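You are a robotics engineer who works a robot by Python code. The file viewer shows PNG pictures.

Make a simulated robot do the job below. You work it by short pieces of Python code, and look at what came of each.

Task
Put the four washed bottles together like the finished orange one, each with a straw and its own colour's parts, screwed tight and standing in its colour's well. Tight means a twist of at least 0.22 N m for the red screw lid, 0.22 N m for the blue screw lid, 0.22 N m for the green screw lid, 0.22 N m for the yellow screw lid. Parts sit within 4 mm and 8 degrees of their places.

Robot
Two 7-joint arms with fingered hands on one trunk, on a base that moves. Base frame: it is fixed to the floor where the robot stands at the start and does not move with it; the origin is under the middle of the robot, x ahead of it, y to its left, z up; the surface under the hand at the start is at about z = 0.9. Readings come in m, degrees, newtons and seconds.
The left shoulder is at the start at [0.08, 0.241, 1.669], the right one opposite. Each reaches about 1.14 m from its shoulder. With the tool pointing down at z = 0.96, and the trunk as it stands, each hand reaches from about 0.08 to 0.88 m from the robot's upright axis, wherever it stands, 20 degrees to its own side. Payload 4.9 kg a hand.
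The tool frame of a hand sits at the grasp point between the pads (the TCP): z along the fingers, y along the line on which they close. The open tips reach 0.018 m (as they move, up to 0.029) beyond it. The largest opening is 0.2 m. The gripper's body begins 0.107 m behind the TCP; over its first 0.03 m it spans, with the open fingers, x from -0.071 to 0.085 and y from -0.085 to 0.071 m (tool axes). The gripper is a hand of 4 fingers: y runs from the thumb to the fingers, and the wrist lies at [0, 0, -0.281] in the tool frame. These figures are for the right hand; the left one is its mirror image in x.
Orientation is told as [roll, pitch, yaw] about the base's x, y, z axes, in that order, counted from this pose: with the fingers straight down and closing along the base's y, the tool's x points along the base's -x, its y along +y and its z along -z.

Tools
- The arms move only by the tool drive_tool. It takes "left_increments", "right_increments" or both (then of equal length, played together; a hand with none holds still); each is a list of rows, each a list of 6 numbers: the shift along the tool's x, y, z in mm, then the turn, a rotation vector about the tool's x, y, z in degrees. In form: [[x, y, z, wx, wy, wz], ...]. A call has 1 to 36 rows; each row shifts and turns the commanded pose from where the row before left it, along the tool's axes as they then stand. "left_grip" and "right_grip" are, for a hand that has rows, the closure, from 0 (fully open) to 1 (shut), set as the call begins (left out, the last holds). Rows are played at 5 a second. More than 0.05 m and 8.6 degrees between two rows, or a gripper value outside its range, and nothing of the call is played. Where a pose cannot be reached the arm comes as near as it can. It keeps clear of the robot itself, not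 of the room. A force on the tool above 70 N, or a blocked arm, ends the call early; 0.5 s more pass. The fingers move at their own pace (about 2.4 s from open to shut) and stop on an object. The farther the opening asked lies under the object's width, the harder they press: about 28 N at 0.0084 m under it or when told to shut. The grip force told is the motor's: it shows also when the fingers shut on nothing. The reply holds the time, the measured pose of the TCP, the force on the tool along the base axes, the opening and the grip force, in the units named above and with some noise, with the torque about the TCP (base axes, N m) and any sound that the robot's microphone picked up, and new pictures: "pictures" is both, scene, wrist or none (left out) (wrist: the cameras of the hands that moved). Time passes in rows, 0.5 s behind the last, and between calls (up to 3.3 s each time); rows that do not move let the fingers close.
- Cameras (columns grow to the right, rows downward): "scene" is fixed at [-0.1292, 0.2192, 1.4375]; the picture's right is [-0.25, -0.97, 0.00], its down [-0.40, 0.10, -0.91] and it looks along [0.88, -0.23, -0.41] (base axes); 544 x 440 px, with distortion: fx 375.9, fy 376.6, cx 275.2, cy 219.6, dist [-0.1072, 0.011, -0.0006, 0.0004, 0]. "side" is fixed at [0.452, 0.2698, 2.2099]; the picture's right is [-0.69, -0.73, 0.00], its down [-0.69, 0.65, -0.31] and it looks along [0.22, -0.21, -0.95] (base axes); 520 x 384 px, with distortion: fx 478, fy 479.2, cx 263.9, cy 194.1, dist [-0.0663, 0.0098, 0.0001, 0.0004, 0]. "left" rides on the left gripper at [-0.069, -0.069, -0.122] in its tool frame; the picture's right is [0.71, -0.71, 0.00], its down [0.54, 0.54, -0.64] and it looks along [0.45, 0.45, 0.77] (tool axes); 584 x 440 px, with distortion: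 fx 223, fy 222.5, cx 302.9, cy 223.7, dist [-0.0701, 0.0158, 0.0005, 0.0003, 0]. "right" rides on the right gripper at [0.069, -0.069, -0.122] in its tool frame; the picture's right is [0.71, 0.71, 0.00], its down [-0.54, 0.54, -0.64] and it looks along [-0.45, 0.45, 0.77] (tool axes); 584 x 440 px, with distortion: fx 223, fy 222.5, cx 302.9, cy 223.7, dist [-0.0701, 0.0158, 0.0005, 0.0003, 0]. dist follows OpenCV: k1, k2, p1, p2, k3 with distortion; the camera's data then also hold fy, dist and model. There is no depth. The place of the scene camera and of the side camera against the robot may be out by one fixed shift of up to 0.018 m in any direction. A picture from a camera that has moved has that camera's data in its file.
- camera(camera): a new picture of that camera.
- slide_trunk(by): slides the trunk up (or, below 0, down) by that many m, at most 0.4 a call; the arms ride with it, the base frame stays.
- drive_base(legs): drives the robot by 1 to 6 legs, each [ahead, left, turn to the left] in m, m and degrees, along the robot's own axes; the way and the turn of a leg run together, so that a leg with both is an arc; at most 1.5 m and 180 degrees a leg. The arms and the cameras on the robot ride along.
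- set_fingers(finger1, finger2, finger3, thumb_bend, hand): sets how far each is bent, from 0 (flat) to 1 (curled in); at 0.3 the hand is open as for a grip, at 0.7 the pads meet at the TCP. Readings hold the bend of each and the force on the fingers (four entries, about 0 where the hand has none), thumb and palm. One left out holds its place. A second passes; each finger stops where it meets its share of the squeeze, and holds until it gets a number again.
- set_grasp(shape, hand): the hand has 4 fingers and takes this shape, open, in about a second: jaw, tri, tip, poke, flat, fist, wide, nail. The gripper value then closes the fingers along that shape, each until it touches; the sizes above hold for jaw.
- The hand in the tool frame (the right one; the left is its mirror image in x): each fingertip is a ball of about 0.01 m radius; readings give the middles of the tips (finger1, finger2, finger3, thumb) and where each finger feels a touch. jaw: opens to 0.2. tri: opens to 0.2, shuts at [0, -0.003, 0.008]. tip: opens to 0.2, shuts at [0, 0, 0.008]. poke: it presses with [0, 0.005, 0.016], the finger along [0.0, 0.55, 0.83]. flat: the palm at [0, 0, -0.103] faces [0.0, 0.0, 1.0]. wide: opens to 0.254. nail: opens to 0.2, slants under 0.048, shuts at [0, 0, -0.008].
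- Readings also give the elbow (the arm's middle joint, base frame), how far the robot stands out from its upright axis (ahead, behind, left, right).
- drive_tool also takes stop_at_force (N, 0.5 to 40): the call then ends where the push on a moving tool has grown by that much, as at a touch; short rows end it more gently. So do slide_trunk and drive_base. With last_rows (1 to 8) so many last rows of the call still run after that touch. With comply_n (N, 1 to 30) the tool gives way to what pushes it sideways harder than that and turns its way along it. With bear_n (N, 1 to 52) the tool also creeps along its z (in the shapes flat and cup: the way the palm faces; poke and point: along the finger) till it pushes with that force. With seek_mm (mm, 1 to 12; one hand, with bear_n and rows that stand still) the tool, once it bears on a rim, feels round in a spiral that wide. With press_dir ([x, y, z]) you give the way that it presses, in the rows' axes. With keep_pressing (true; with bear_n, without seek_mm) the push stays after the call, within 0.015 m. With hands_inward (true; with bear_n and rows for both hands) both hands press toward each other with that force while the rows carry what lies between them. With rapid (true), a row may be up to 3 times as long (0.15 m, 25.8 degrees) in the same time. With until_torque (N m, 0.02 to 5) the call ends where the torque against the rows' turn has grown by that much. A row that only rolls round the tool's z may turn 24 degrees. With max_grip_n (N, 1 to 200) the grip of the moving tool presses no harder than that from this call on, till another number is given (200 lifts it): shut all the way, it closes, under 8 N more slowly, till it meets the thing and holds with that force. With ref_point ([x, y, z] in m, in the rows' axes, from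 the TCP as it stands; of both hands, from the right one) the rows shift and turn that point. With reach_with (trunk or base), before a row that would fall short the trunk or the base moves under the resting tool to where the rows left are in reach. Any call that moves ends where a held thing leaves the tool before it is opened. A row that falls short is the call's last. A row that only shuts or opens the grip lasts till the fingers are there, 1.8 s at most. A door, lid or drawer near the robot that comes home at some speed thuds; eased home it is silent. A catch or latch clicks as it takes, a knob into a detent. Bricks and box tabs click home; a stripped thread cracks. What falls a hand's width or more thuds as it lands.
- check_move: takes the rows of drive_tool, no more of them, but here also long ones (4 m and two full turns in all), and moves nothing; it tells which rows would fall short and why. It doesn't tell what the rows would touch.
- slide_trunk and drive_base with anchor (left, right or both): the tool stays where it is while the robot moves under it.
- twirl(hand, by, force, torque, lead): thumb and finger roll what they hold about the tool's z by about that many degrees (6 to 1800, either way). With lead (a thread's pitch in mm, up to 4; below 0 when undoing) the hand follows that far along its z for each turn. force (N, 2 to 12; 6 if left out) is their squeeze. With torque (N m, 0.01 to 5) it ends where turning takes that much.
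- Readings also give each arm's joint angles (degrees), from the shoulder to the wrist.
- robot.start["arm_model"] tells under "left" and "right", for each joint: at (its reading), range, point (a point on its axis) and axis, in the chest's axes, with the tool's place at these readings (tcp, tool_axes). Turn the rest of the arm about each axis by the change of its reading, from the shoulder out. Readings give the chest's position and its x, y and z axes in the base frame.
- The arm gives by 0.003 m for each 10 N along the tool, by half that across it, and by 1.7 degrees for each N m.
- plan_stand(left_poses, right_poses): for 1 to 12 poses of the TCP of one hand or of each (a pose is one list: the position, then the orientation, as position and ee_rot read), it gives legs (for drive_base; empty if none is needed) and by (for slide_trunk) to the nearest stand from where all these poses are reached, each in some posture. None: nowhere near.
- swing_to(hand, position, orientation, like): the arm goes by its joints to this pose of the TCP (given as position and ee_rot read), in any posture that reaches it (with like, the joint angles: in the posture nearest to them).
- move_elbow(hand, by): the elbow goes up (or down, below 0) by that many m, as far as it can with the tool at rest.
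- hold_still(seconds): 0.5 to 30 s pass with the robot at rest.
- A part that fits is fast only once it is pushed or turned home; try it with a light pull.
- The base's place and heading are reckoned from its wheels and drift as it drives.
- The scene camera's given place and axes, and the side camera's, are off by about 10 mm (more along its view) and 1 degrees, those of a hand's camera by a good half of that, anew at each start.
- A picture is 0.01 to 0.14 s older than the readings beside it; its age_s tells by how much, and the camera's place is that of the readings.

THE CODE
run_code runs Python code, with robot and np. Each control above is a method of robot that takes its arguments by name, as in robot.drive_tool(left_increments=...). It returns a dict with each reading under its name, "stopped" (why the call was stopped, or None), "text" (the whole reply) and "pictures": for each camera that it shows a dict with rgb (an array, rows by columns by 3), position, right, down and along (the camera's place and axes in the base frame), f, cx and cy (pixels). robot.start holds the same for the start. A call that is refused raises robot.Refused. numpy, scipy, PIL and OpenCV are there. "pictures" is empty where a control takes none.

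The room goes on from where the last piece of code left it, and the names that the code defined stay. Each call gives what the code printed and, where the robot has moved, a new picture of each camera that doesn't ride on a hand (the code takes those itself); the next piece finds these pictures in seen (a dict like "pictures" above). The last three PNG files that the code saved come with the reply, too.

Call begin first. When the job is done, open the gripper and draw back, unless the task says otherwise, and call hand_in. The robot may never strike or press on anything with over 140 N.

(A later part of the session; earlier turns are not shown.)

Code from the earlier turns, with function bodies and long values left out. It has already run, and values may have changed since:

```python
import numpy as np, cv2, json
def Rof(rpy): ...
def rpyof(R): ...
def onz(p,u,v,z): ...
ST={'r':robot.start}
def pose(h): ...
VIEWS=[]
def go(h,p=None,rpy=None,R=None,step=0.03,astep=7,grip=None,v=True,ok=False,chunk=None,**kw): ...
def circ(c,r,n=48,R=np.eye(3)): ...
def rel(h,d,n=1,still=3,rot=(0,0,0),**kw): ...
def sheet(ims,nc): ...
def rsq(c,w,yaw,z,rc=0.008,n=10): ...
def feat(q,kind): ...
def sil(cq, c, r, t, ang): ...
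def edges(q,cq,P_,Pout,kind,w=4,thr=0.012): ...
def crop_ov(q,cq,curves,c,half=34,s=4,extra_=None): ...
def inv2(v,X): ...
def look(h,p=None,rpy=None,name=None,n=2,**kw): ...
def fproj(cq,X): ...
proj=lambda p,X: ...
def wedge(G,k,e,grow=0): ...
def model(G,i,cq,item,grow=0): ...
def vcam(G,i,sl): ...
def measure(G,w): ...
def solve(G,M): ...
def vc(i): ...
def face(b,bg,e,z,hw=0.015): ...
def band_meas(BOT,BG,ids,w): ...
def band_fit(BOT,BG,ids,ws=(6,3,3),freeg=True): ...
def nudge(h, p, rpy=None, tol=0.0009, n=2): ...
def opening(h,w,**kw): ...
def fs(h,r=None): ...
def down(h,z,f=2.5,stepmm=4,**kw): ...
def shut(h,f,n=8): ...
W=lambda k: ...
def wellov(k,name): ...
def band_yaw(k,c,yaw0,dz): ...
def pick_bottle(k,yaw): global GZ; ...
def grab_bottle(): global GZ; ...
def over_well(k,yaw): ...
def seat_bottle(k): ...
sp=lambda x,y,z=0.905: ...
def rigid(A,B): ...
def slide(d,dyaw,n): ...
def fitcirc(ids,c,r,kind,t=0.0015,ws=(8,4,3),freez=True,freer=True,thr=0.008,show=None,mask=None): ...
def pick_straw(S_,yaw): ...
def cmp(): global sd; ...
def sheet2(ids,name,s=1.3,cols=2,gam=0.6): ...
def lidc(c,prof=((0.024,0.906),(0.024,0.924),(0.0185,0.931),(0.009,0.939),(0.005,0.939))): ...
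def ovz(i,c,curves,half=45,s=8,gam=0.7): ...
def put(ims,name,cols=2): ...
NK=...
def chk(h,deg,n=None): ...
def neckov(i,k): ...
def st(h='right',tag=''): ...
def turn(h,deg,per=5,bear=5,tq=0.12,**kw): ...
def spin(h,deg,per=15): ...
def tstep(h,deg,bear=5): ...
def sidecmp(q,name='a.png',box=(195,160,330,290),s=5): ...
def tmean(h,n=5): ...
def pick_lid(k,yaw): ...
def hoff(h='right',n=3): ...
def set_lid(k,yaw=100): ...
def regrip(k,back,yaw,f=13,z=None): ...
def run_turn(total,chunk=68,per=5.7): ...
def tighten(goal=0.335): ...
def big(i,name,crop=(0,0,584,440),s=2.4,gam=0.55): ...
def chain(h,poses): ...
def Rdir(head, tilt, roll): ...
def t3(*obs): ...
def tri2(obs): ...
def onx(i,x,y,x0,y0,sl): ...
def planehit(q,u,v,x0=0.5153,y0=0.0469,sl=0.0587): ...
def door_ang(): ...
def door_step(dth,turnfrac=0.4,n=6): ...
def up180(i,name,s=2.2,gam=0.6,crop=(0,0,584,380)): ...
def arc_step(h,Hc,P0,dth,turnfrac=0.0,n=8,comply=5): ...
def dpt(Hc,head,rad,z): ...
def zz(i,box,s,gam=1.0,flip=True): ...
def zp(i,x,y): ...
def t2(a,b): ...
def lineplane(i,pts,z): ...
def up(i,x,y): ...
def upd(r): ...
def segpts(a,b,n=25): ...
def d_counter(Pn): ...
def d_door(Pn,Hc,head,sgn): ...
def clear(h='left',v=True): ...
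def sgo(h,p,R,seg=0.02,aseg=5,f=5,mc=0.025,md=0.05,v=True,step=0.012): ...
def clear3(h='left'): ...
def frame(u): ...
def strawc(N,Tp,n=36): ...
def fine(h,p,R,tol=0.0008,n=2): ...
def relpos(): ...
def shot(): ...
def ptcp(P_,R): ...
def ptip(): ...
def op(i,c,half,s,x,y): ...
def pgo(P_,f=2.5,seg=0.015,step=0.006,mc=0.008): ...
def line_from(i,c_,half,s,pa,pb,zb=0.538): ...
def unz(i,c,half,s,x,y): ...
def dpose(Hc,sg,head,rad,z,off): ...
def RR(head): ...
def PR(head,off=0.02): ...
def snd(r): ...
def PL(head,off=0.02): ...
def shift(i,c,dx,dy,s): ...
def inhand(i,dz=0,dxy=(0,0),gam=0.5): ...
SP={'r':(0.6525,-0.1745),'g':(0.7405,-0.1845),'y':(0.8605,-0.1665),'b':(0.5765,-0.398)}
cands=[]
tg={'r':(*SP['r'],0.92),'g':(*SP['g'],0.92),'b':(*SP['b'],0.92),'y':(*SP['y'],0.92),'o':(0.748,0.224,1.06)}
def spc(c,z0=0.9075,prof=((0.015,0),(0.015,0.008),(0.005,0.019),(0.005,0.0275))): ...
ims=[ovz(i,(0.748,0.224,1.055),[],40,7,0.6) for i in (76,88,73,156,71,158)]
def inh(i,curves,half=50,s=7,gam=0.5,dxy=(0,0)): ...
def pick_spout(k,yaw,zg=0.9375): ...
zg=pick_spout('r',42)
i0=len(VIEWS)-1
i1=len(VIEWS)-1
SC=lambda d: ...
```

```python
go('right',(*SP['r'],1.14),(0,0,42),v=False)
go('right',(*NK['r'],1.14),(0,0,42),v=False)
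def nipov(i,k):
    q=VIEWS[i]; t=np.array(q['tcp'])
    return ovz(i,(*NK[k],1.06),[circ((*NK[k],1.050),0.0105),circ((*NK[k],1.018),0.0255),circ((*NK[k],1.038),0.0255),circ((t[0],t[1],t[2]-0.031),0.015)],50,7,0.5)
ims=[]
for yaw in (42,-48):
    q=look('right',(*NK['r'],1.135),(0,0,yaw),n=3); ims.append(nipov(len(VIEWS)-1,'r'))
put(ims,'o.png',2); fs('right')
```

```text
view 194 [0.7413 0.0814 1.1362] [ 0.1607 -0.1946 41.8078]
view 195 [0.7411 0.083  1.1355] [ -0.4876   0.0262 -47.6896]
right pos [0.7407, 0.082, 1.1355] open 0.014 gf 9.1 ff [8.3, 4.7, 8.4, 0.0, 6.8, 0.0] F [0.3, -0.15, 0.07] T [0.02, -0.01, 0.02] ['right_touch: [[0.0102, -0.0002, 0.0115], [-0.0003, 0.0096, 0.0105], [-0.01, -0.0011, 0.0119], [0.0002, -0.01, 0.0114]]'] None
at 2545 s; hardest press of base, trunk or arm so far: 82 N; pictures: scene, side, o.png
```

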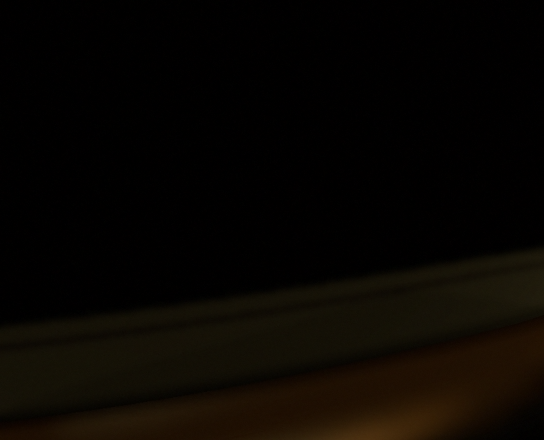

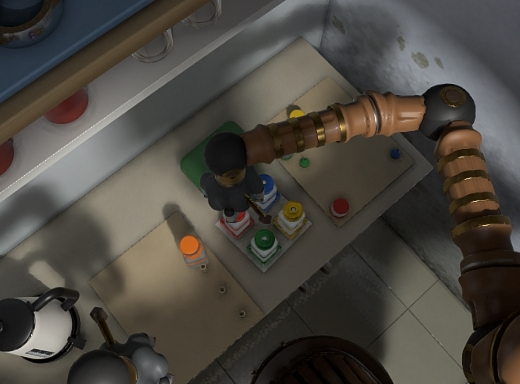

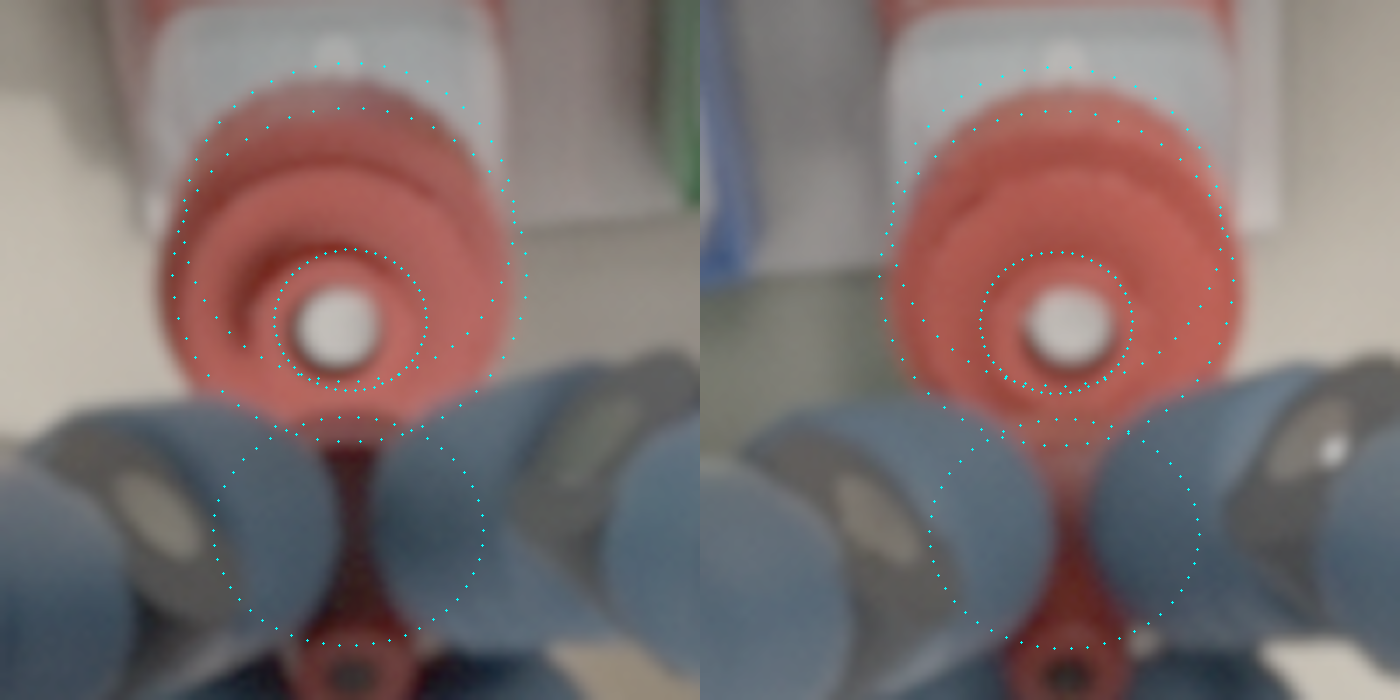

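```python
c0=(*NK['r'],1.06)
T=tri2([unz(194,c0,50,7,336,327),unz(195,c0,50,7,1069-700,326)]); print(T)
NK['r']=T[:2].copy()
def set_spout(k,yaw,z0=1.097,z1=1.070):
    h='right'; o=hoff(); print('off',np.round(o*1000,1))
    c=NK[k]-(Rof((0,0,yaw))@o)[:2]
    go(h,(*c,z0),(0,0,yaw),v=False); nudge(h,(*c,z0),(0,0,yaw),tol=0.0006)
    r=down(h,z1,f=2.5,stepmm=2); st(h,'touch'); return o
o=set_spout('r',-48)
q=look('right',n=3); i=len(VIEWS)-1; fs('right')
put([ovz(i,(*NK['r'],1.055),[circ((*NK['r'],1.038),0.0255)],50,7,0.5)],'o.png',1)
```

```text
[0.7421 0.0833 1.0469]
off [ 0.4 -1.   0. ]
at [0.7437 0.0856 1.0963] err mm [-0.6 -1.9  0.7] rot [ -0.1   0.3 -48.3]
touch p [0.7441 0.0851 1.0826] rpy [ -0.1   0.3 -48.3] F [0.2, -0.7, 1.3] T [0.02, -0.01, -0.01] op 0.0141 gf 8.9 [] stopped in row 10 (right hand): the force on the tool changed by as much as was asked; the commanded pose now 
view 196 [0.743  0.0844 1.0838] [ -0.0741   0.3452 -48.2186]
right pos [0.7439, 0.0849, 1.0825] open 0.014 gf 9.4 ff [8.1, 5.7, 8.8, 0.1, 6.3, 0.0] F [-0.06, 0.16, 0.33] T [0.0, 0.03, 0.02] ['right_touch: [[0.0101, 0.0006, 0.0122], [-0.0003, 0.0084, 0.0112], [-0.0089, -0.0008, 0.0116], [-0.0004, -0.01, 0.0107]]'] None
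at 2554 s; hardest press of base, trunk or arm so far: 82 N; pictures: scene, side, o.png
```

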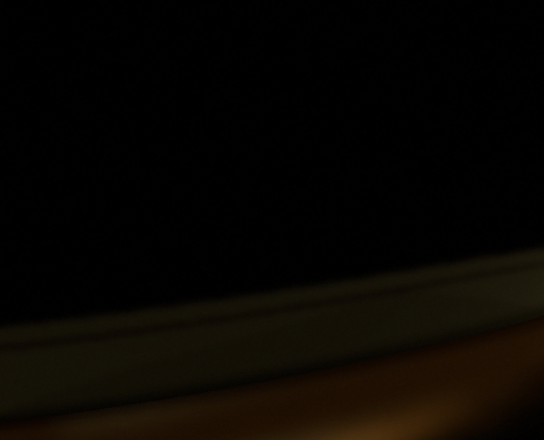

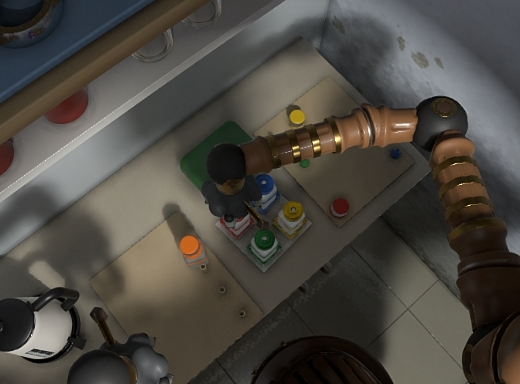

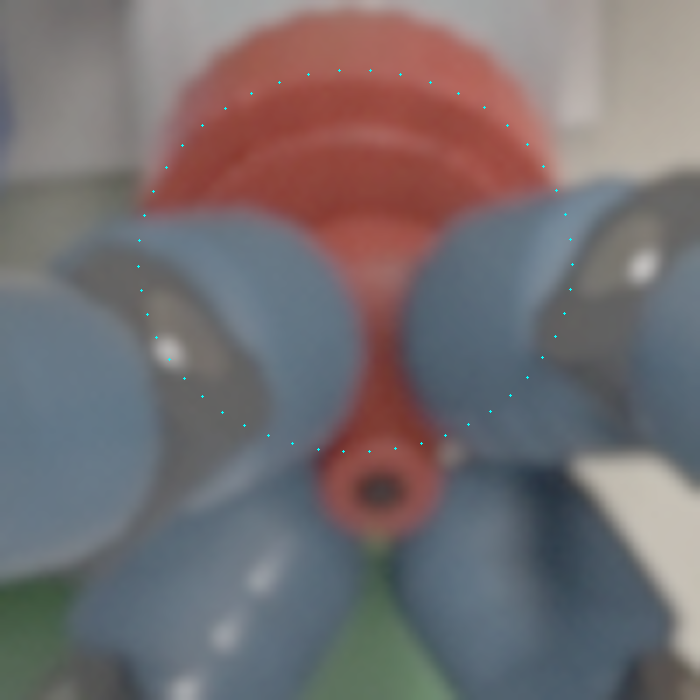

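```python
rel('right',[0,-2.3,4],still=2)
ims=[]
def cen(k,n=3):
    q=look('right',n=n); i=len(VIEWS)-1
    im=ovz(i,q['tcp']+np.array([0,0,-0.03]),[],45,8,0.5); im[:,360]=(0,255,255); return im
ims.append(cen('r'))
p_=pose('right')[0].copy()
spin('right',-90); ims.append(cen('r'))
put(ims,'o.png',2); fs('right')
```

```text
view 197 [0.7431 0.0817 1.0865] [  0.0014   0.315  -48.2537]
view 198 [0.7443 0.0826 1.0867] [ 0.252   0.2336 42.2133]
right pos [0.7439, 0.0826, 1.0866] open 0.014 gf 9.8 ff [8.2, 5.1, 8.4, 0.0, 6.6, 0.0] F [0.18, -0.19, -0.28] T [-0.03, -0.02, -0.01] ['right_touch: [[0.0105, 0.0007, 0.0124], [-0.0001, 0.0085, 0.0111], [-0.0088, 0.0, 0.0114], [0.0002, -0.0107, 0.0107]]'] None
at 2558 s; hardest press of base, trunk or arm so far: 82 N; pictures: scene, side, o.png
```

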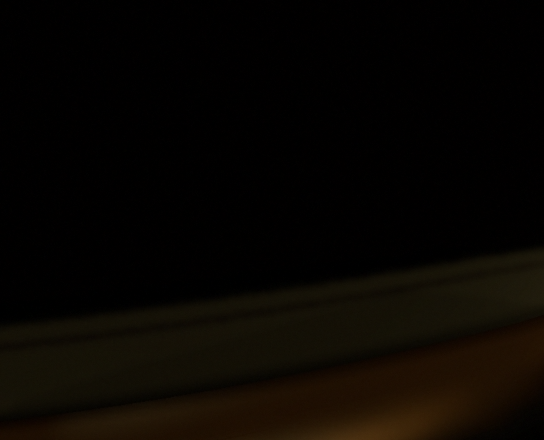

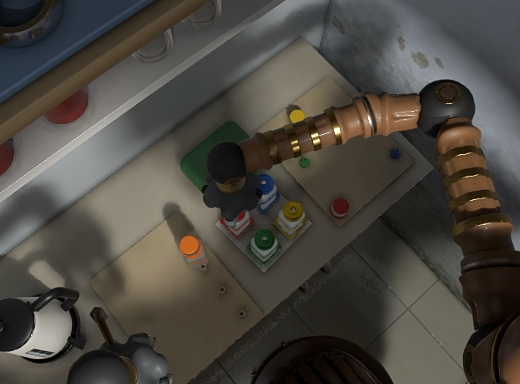

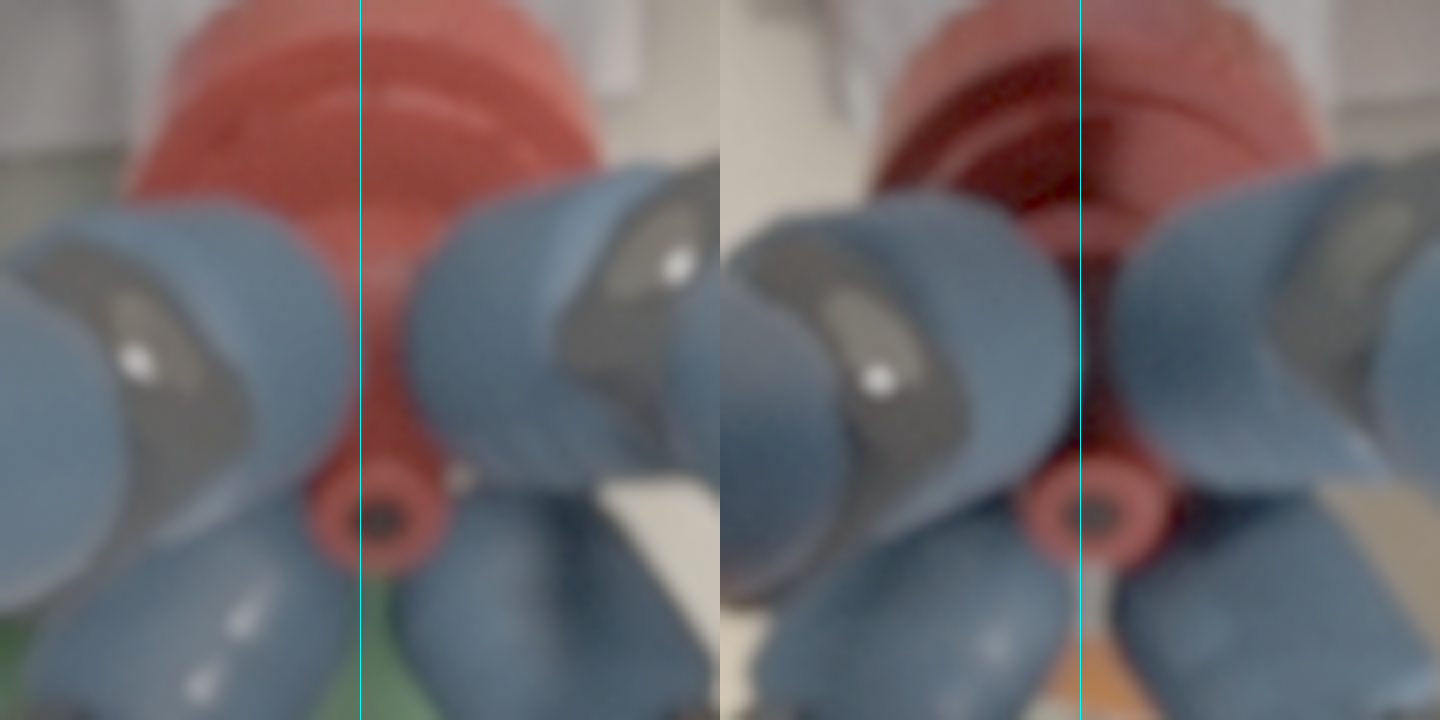

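```python
r=down('right',1.068,f=3,stepmm=1.5); st('right','touch')
for b in (5,8):
    r=upd(robot.drive_tool(right_increments=[[0]*6]*7,bear_n=b)); st('right','bear%d'%b)
fs('right'); put([cen('r')],'o.png',1)
```

```text
touch p [0.7439 0.0839 1.083 ] rpy [ 0.3  0.2 42.1] F [0.4, 0.5, 0.5] T [-0.02, 0.07, 0.05] op 0.0137 gf 9.1 [] stopped in row 5 (right hand): the force on the tool changed by as much as was asked; the commanded pose now l
bear5 p [0.7433 0.0838 1.0761] rpy [ 0.2  0.2 42.1] F [-1.0, -1.2, 6.9] T [-0.03, 0.04, -0.03] op 0.0137 gf 9.1 ['heard: snap'] 
bear8 p [0.743  0.0837 1.0759] rpy [ 0.3  0.2 42.1] F [-1.2, 0.0, 8.2] T [0.01, 0.08, -0.01] op 0.0146 gf 9.7 [] 
right pos [0.743, 0.0837, 1.0759] open 0.0146 gf 9.7 ff [11.1, 7.0, 9.9, 0.0, 6.6, 0.0] F [-1.46, -0.39, 7.44] T [0.01, 0.08, -0.01] ['right_touch: [[0.0101, -0.0007, 0.0128], [0.0003, 0.0091, 0.0105], [-0.0088, -0.0006, 0.0118], [-0.0003, -0.01, 0.0096]]'] None
view 199 [0.7427 0.0831 1.076 ] [ 0.2832  0.1555 41.989 ]
at 2564 s; hardest press of base, trunk or arm so far: 82 N; pictures: scene, side, o.png
```

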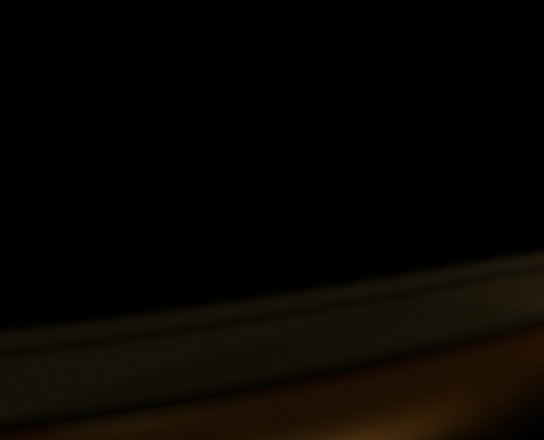

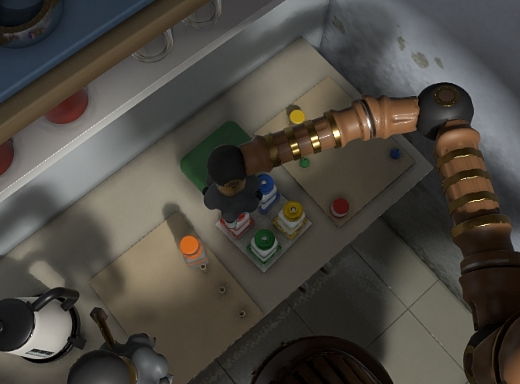

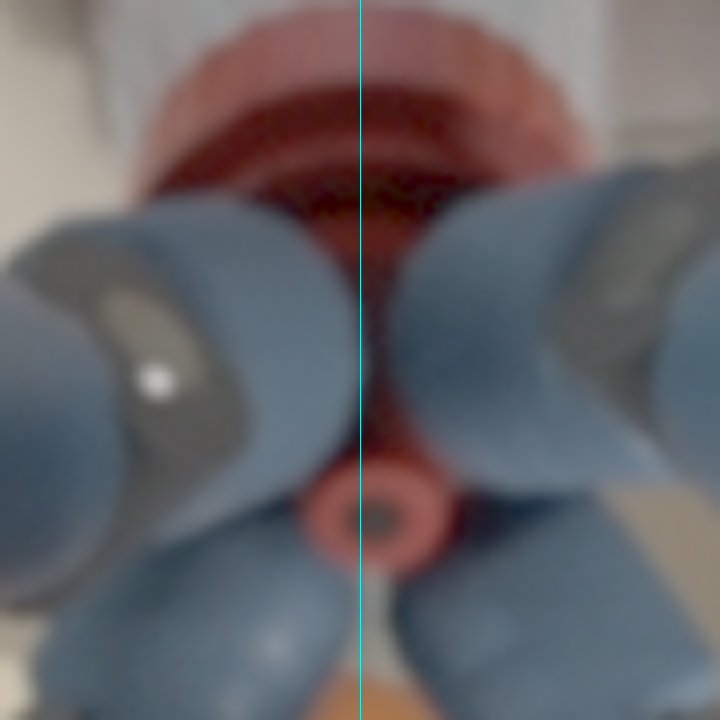

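```python
r=upd(robot.drive_tool(right_increments=[[0]*6]*7,bear_n=13)); st('right','bear13')
NK['r']=np.array([0.7425,0.0830])
rel('right',[0,0,2],still=1); opening('right',0.04,max_grip_n=200); rel('right',[0,0,60],n=4)
q=look('right',n=3); i=len(VIEWS)-1
im0=ovz(i,(*NK['r'],1.055),[circ((*NK['r'],1.038),0.0255),circ((*NK['r'],1.0445),0.015),circ((*NK['r'],1.072),0.0055)],35,10,0.5)
def see_spout(k,yaws,z=0.985):
    ims=[];ids=[]
    for yaw in yaws:
        q=look('right',(*SP[k],z),(0,0,yaw),n=3); i=len(VIEWS)-1; ids.append(i)
        ims.append(ovz(i,(*SP[k],0.92),[circ((*SP[k],0.9075),0.015),circ((*SP[k],0.935),0.004)],35,10,0.5))
    return ims,ids
go('right',(*NK['r'],1.15),(0,0,42),v=False)
go('right',(*SP['g'],1.15),(0,0,-30),v=False)
ims,ids=see_spout('g',(-30,60)); print(ids)
put([im0]+ims,'o.png',3)
```

```text
bear13 p [0.7431 0.0838 1.0757] rpy [ 0.3  0.2 42.1] F [-2.4, 0.5, 12.9] T [0.01, 0.06, -0.04] op 0.0147 gf 9.3 [] 
view 200 [0.7432 0.0834 1.1345] [ 0.2793  0.2386 42.1435]
view 201 [ 0.7425 -0.1847  0.9874] [  0.3518  -0.0023 -29.8074]
view 202 [ 0.7411 -0.1846  0.9842] [ 0.3431  0.43   59.9205]
[201, 202]
at 2585 s; hardest press of base, trunk or arm so far: 82 N; pictures: scene, side
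```

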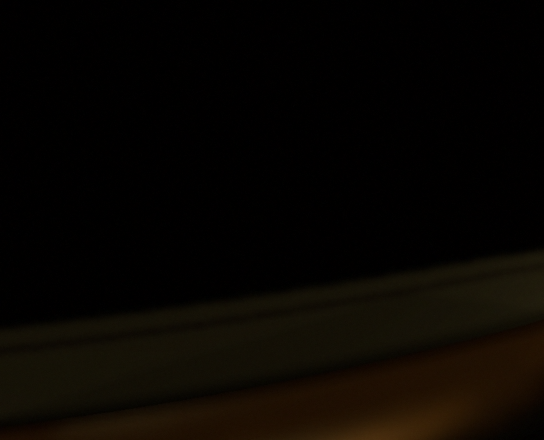

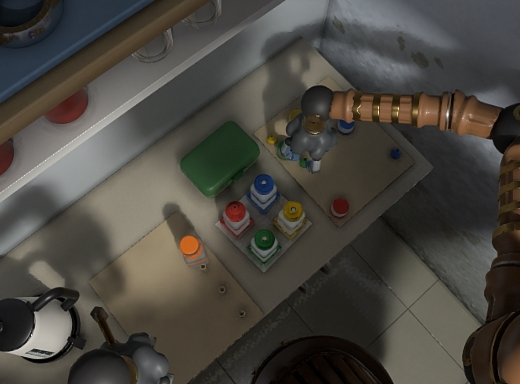

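```python
put(ims+[im0],'o.png',2)
```

```text
at 2585 s; hardest press of base, trunk or arm so far: 82 N; pictures: o.png
```

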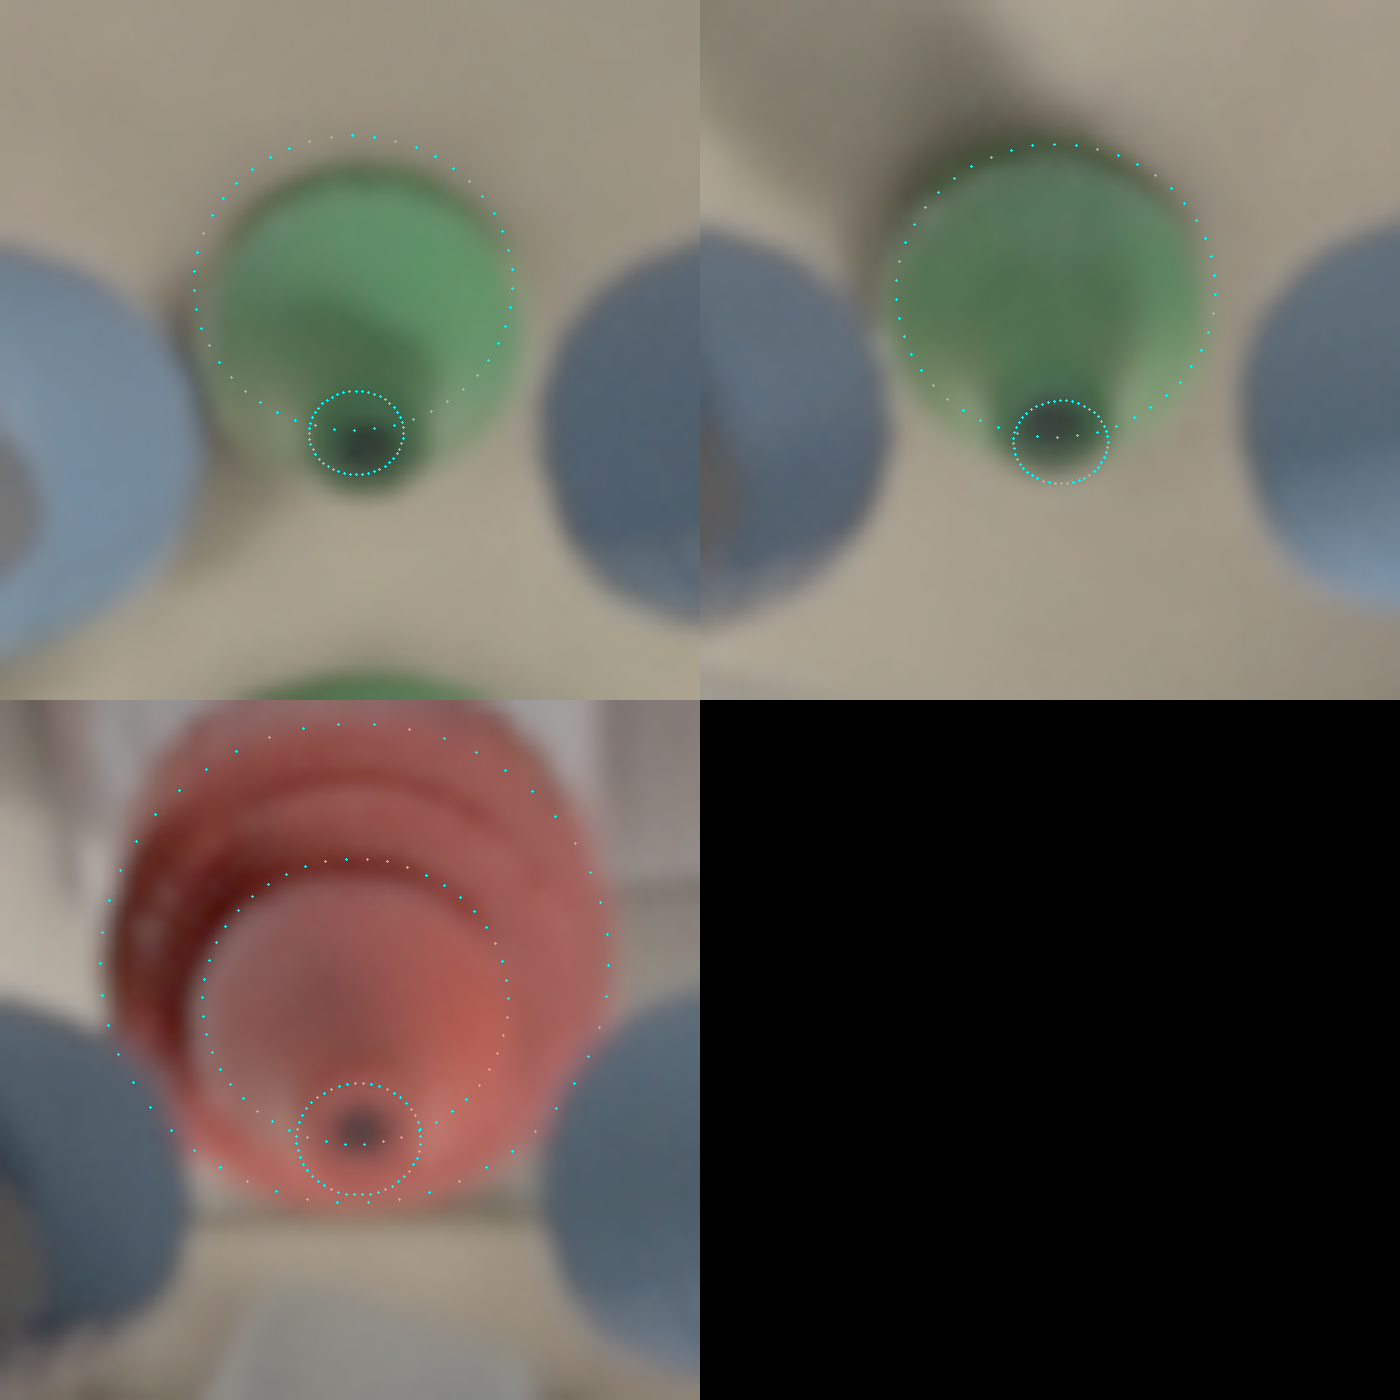

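```python
c0=(*SP['g'],0.92)
T=tri2([unz(201,c0,35,10,366,445),unz(202,c0,35,10,357,425)]); print(T); SP['g']=tuple(T[:2])
zg=pick_spout('g',60); rel('right',[0,0,30],n=5); fs('right')
assert 0.011<ST['r']['right_opening']<0.019
def over(k,src,yaws,z=1.135):
    y0=rpyof(pose('right')[1])[2]
    go('right',(*src,1.15),(0,0,y0),v=False)
    go('right',(*NK[k],1.15),(0,0,yaws[0]),v=False)
    ims=[];ids=[]
    for yaw in yaws:
        q=look('right',(*NK[k],z),(0,0,yaw),n=3); ids.append(len(VIEWS)-1); ims.append(nipov(ids[-1],k))
    put(ims,'o.png',2); fs('right'); return ids
ids=over('g',SP['g'],(42,-48)); print(ids)
```

```text
[ 0.7414 -0.1842  0.9335]
at [ 0.7417 -0.1841  0.9712] err mm [-0.3 -0.1 -1.2] rot [-0.  -0.2 60.2]
down p [ 0.7424 -0.1843  0.9368] rpy [ 0.  -0.2 60.3] F [-0.5, -0.2, -0.1] T [-0.02, 0.02, 0.03] op 0.0333 gf 0.0 [] 
err [-0.7 -0.4  1.2]
right pos [0.7421, -0.1838, 0.9362] open 0.0169 gf 6.3 ff [5.3, 4.3, 5.3, 0.1, 4.0, 0.1] F [-0.09, -0.1, 0.23] T [0.01, -0.05, 0.0] ['right_touch: [[0.0094, 0.0011, 0.0113], [-0.0008, 0.0108, 0.0102], [-0.0121, -0.001, 0.0115], [0.0, -0.0103, 0.0106]]'] None
right pos [0.7412, -0.1852, 0.9666] open 0.0165 gf 5.7 ff [4.9, 4.1, 4.8, 0.0, 4.4, 0.0] F [-0.18, 0.22, 0.13] T [0.03, -0.02, 0.0] ['right_touch: [[0.0093, 0.001, 0.0109], [-0.0012, 0.0113, 0.0106], [-0.0114, -0.0001, 0.0112], [-0.0002, -0.0101, 0.0103]]'] None
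view 203 [0.6392 0.0792 1.1357] [-0.0935  0.1246 42.1189]
view 204 [0.6361 0.0794 1.1343] [  0.1392  -0.0284 -48.0615]
right pos [0.6367, 0.079, 1.1331] open 0.0162 gf 5.6 ff [4.1, 3.8, 4.8, 0.0, 3.6, 0.1] F [0.11, -0.17, 0.15] T [-0.01, -0.01, -0.01] ['right_touch: [[0.0088, 0.0012, 0.0106], [-0.0011, 0.0106, 0.0106], [-0.0116, -0.0009, 0.0107], [-0.0006, -0.0095, 0.0105]]'] None
[203, 204]
at 2615 s; hardest press of base, trunk or arm so far: 82 N; pictures: scene, side, o.png
```

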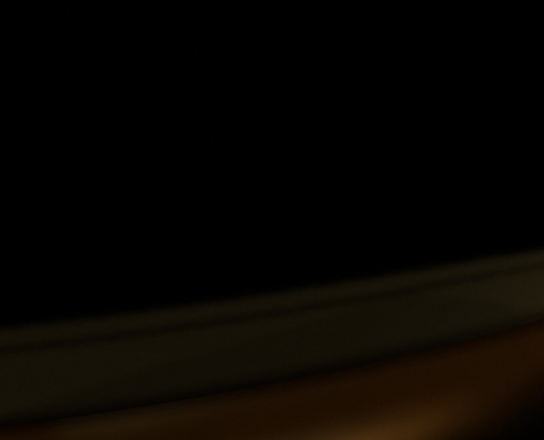

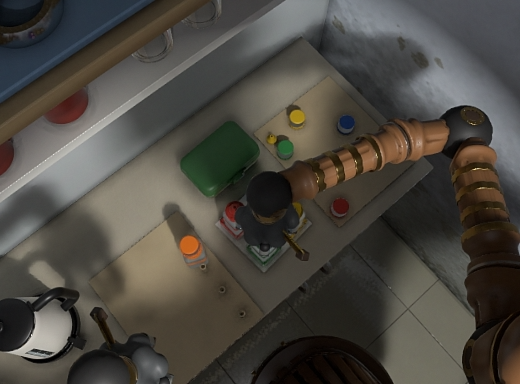

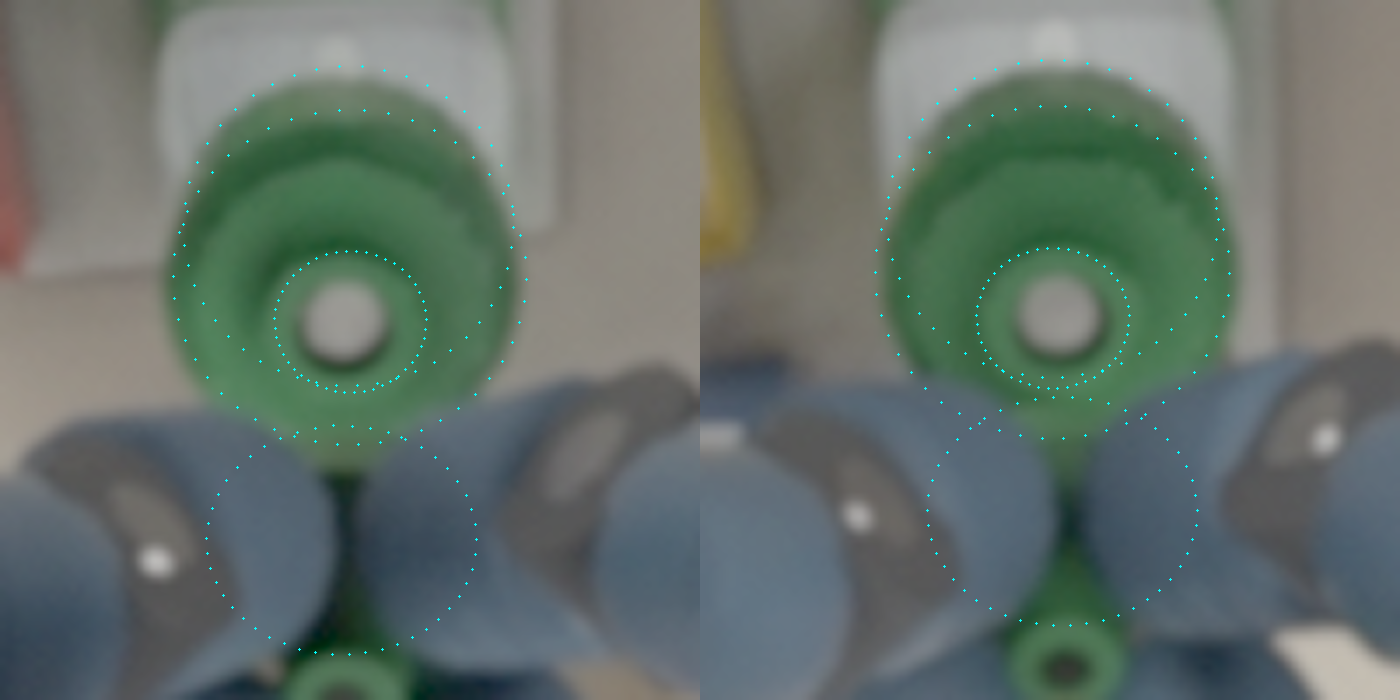

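```python
c0=(*NK['g'],1.06)
T=tri2([unz(203,c0,50,7,344,320),unz(204,c0,50,7,359,315)]); print(T); NK['g']=T[:2].copy()
def hover(k,z,yaw=-48,dy=-90):
    h='right'; o=hoff(); print('off',np.round(o*1000,1))
    c=NK[k]-(Rof((0,0,yaw))@o)[:2]
    go(h,(*c,z+0.008),(0,0,yaw),v=False); r=down(h,z,f=2.5,stepmm=2); assert not r['stopped']
    nudge(h,(*c,z),(0,0,yaw),tol=0.0007)
    ims=[cen(k)]; spin(h,dy); ims.append(cen(k)); put(ims,'o.png',2); fs(h)
hover('g',1.087)
```

```text
[0.6387 0.079  1.0467]
off [-0.5  0.6  0. ]
at [0.6375 0.0791 1.087 ] err mm [ 0.4 -0.2 -0. ] rot [  0.1   0.1 -48.1]
view 205 [0.6373 0.0795 1.0877] [  0.1637   0.0055 -48.0297]
view 206 [0.639  0.0789 1.0873] [ 0.1125  0.0138 41.9527]
right pos [0.6385, 0.0785, 1.0868] open 0.0167 gf 6.3 ff [4.4, 3.9, 5.1, 0.0, 4.3, 0.0] F [-0.05, -0.09, 0.13] T [0.0, 0.0, 0.0] ['right_touch: [[0.009, -0.0001, 0.0113], [-0.0005, 0.0099, 0.0115], [-0.0112, -0.0015, 0.0116], [-0.0004, -0.0091, 0.0105]]'] None
at 2623 s; hardest press of base, trunk or arm so far: 82 N; pictures: scene, side, o.png
```

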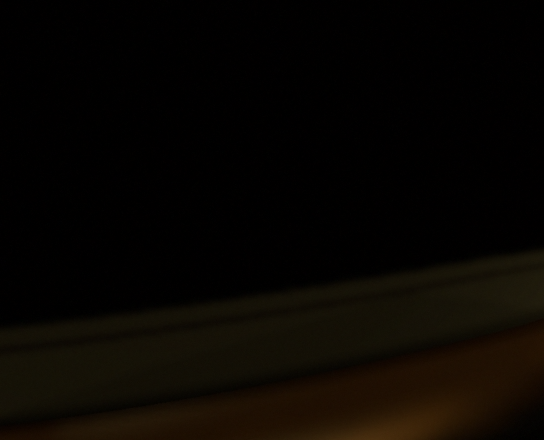

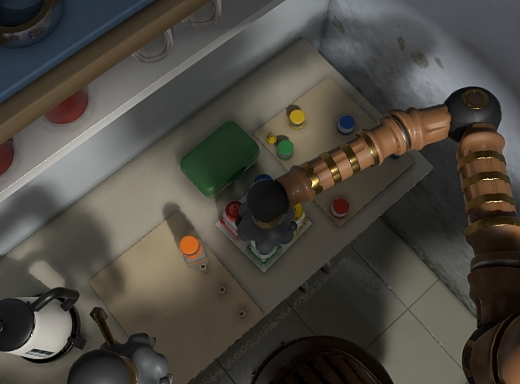

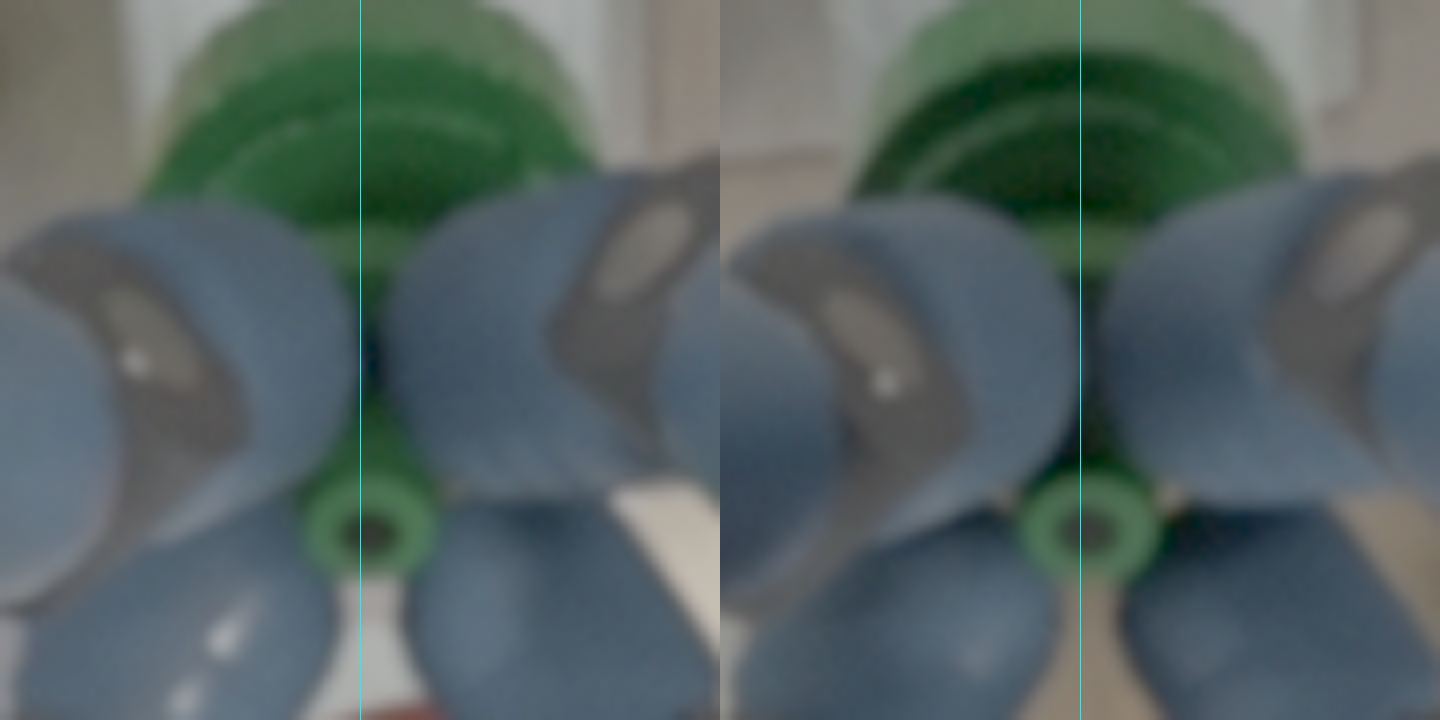

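```python
def press(z1,bs=(5,8,13),f=3,n=7):
    r=down('right',z1,f=f,stepmm=1.5); st('right','touch'); got=any('snap' in s or 'click' in s for s in snd(r))
    for b in bs:
        r=upd(robot.drive_tool(right_increments=[[0]*6]*n,bear_n=b)); st('right','bear%d'%b); got|=any('snap' in s or 'click' in s for s in snd(r))
        if not got and b>=8: break
    fs('right'); return got
ok=press(1.068); put([cen('g')],'o.png',1); print(ok)
```

```text
touch p [0.6378 0.0781 1.0749] rpy [ 0.1  0.  41.9] F [-0.3, -1.0, 0.5] T [-0.01, 0.05, -0.04] op 0.0171 gf 6.1 ['heard: snap'] stopped in row 10 (right hand): the force on the tool changed by as much as was asked; the commanded pose now 
bear5 p [0.6377 0.0781 1.0746] rpy [ 0.1  0.  41.9] F [0.1, -0.8, 5.8] T [0.0, 0.03, -0.01] op 0.0169 gf 9.0 [] 
bear8 p [0.6378 0.0782 1.0745] rpy [ 0.1  0.  41.9] F [-1.6, -0.8, 7.4] T [-0.01, 0.03, 0.0] op 0.0169 gf 8.8 [] 
bear13 p [0.6381 0.0791 1.0746] rpy [ 0.1  0.  41.9] F [-2.2, -2.2, 12.9] T [0.01, 0.02, 0.02] op 0.0171 gf 8.6 [] 
right pos [0.6381, 0.0791, 1.0746] open 0.0171 gf 8.6 ff [10.3, 8.6, 8.2, 0.1, 8.4, 0.0] F [-1.19, -1.09, 12.01] T [0.01, 0.02, 0.02] ['right_touch: [[0.0099, 0.0005, 0.0106], [-0.0007, 0.0096, 0.0097], [-0.0103, -0.0013, 0.01], [-0.0002, -0.0088, 0.0096]]'] None
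view 207 [0.6379 0.0787 1.0753] [ 0.132   0.0227 41.9745]
True
at 2631 s; hardest press of base, trunk or arm so far: 82 N; pictures: scene, side, o.png
```

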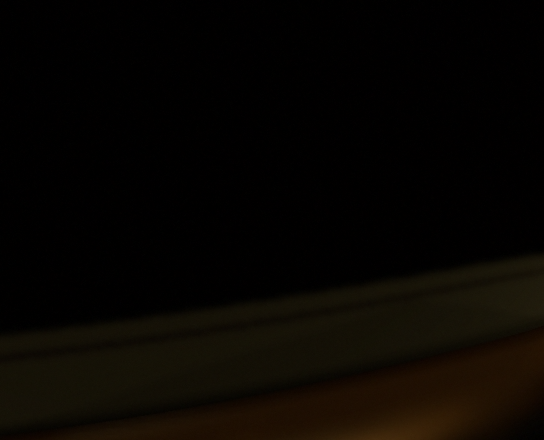

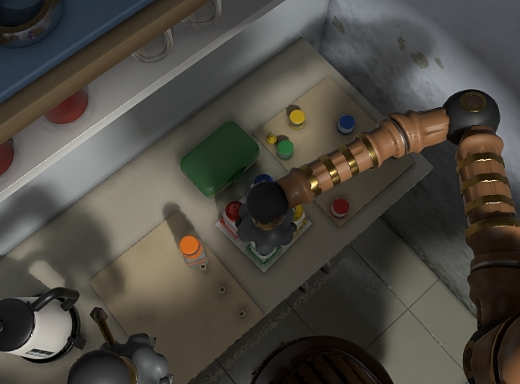

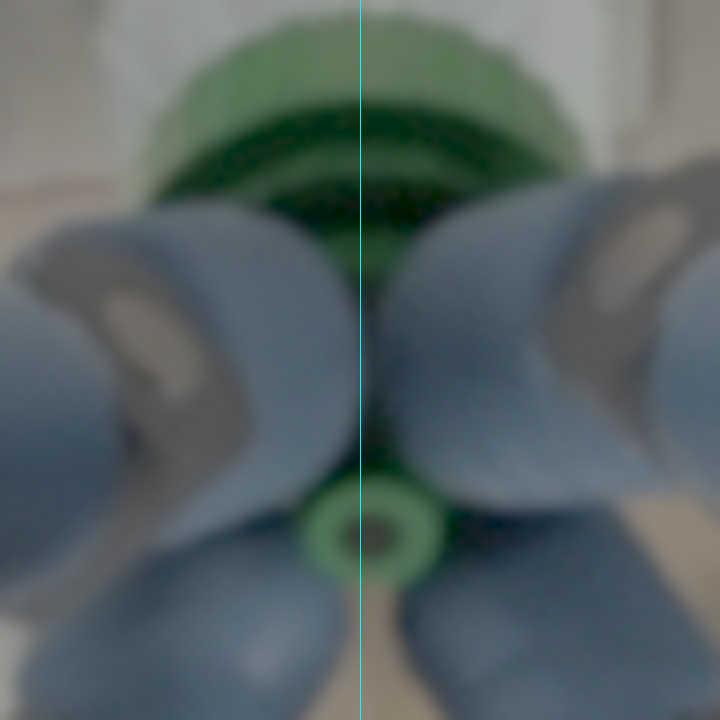

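```python
def letgo(k,w=0.04,curves=None):
    rel('right',[0,0,2],still=1); opening('right',w,max_grip_n=200); rel('right',[0,0,60],n=4)
    q=look('right',n=3); i=len(VIEWS)-1
    return ovz(i,(*NK[k],1.055),curves or [circ((*NK[k],1.038),0.0255),circ((*NK[k],1.0445),0.015),circ((*NK[k],1.072),0.0055)],35,10,0.5)
im0=letgo('g')
go('right',(*NK['g'],1.15),(0,0,-48),v=False)
go('right',(0.59,-0.2,1.15),(0,0,-60),chunk=3,v=False)
print(chain('right',[((*SP['b'],1.12),Rof((0,0,-60))),((*SP['b'],0.935),Rof((0,0,-60)))])[:200])
go('right',(*SP['b'],1.12),(0,0,-60),chunk=2); clear('right')
ims,ids=see_spout('b',(-60,)); print(ids); clear('right')
put(ims+[im0],'o.png',2)
```

```text
view 208 [0.6361 0.0782 1.1326] [ 0.2094 -0.0161 41.8946]
every row is in reach
right fingertips at the last pose, as now bent (base frame): [[0.562, -0.372, 0.928], [0.602, -0.383, 0.928], [0.592, -0.423, 0.928], [0.551, -0.413, 0.928]]
right t=2649.6 pos [ 0.578  -0.3963  1.1227] rot [-0.1, 0.1, -60.0] F [0.0, -0.5, -1.2] T [-0.01, 0.02, 0.03] open 0.0395 gf 0.1 stop None
   elbow [0.1628, -0.4137, 1.3993] out [0.607, 0.3, 0.66, 0.766] q [99.2, 77.9, -91.5, 106.6, 77.9, -92.0, -21.9]
clear {'ctr': (0.252, 'hand'), 'dL': (0.464, 'hand'), 'dR': (0.298, 'hand')} elb [ 0.1628 -0.4137  1.3993] q [99.2, 77.9, -91.5, 106.6, 77.9, -92.0, -21.9]
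view 209 [ 0.5758 -0.3999  0.9854] [ -0.1008  -0.0187 -60.0955]
[209]
clear {'ctr': (0.116, 'hand'), 'dL': (0.383, 'hand'), 'dR': (0.163, 'hand')} elb [ 0.1605 -0.3896  1.3252] q [99.3, 68.5, -100.0, 99.8, 66.9, -84.4, -25.8]
at 2654 s; hardest press of base, trunk or arm so far: 82 N; pictures: scene, side, o.png
```

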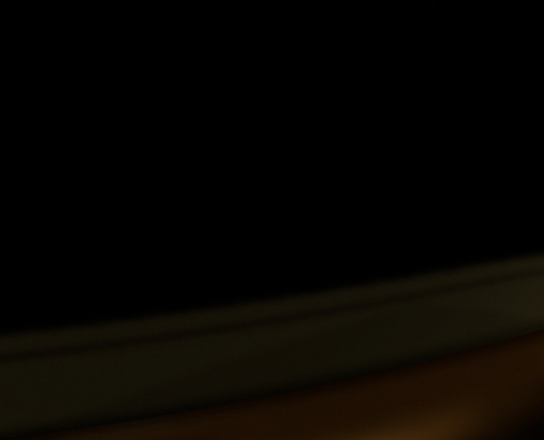

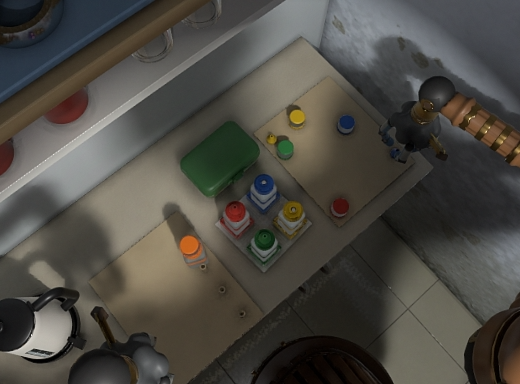

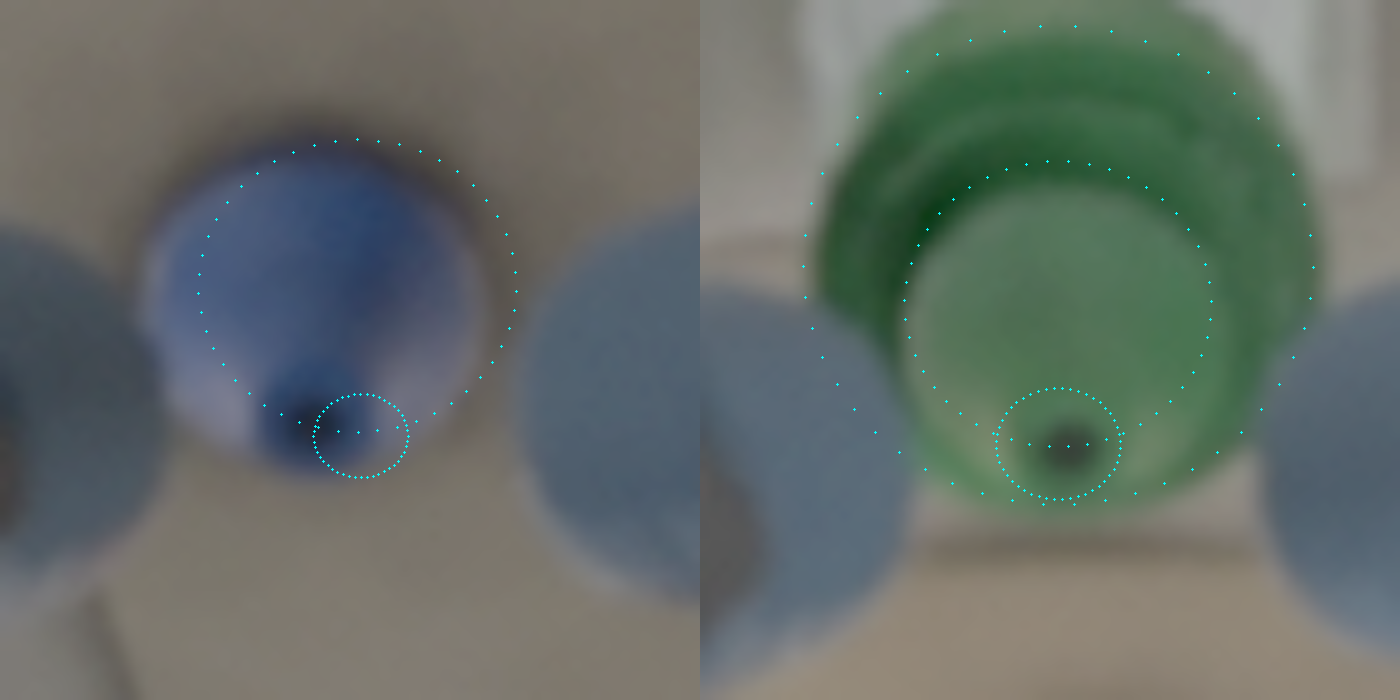

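```python
a=unz(209,(*SP['b'],0.92),35,10,314,428); T=onz(a[0],a[1],a[2],0.9337); print(T); SP['b']=tuple(T[:2])
zg=pick_spout('b',-60); rel('right',[0,0,30],n=5); fs('right')
assert 0.011<ST['r']['right_opening']<0.019
ids=over('b',SP['b'],(-48,42)); print(ids)
```

```text
[ 0.5753 -0.4018  0.9337]
at [ 0.5757 -0.4024  0.9709] err mm [-0.4  0.6 -0.9] rot [  0.2  -0.3 -60. ]
down p [ 0.577  -0.4018  0.937 ] rpy [  0.3  -0.3 -60. ] F [-0.7, 0.2, -0.7] T [-0.03, 0.03, 0.01] op 0.0333 gf 0.1 [] 
err [ 0.4 -0.6 -0.8]
right pos [0.5744, -0.4021, 0.9379] open 0.014 gf 8.9 ff [6.4, 6.6, 6.5, 0.0, 6.7, 0.1] F [-0.08, 0.21, 0.36] T [-0.04, 0.0, -0.01] ['right_touch: [[0.0085, 0.0, 0.0106], [0.0, 0.0102, 0.0115], [-0.0101, 0.0001, 0.0107], [0.0004, -0.0097, 0.011]]'] None
right pos [0.5739, -0.4014, 0.9684] open 0.0139 gf 8.7 ff [6.4, 6.4, 6.3, 0.0, 6.5, 0.0] F [0.01, -0.01, -0.25] T [-0.02, 0.0, -0.03] ['right_touch: [[0.0094, 0.0005, 0.0114], [-0.0002, 0.0105, 0.0112], [-0.0105, 0.0003, 0.0108], [0.0001, -0.008, 0.0108]]'] None
view 210 [ 0.7442 -0.0202  1.1344] [  0.2946  -0.139  -47.561 ]
view 211 [ 0.7451 -0.0237  1.1352] [ 0.0217  0.0658 41.994 ]
right pos [0.7441, -0.0234, 1.1348] open 0.0155 gf 9.1 ff [5.9, 7.1, 6.4, 0.0, 7.9, 0.1] F [0.2, 0.01, -0.4] T [0.03, 0.0, 0.01] ['right_touch: [[0.0097, 0.0, 0.0102], [0.0003, 0.0102, 0.0109], [-0.0102, -0.0004, 0.011], [-0.0005, -0.0091, 0.0108]]'] None
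[210, 211]
at 2686 s; hardest press of base, trunk or arm so far: 82 N; pictures: scene, side, o.png
```

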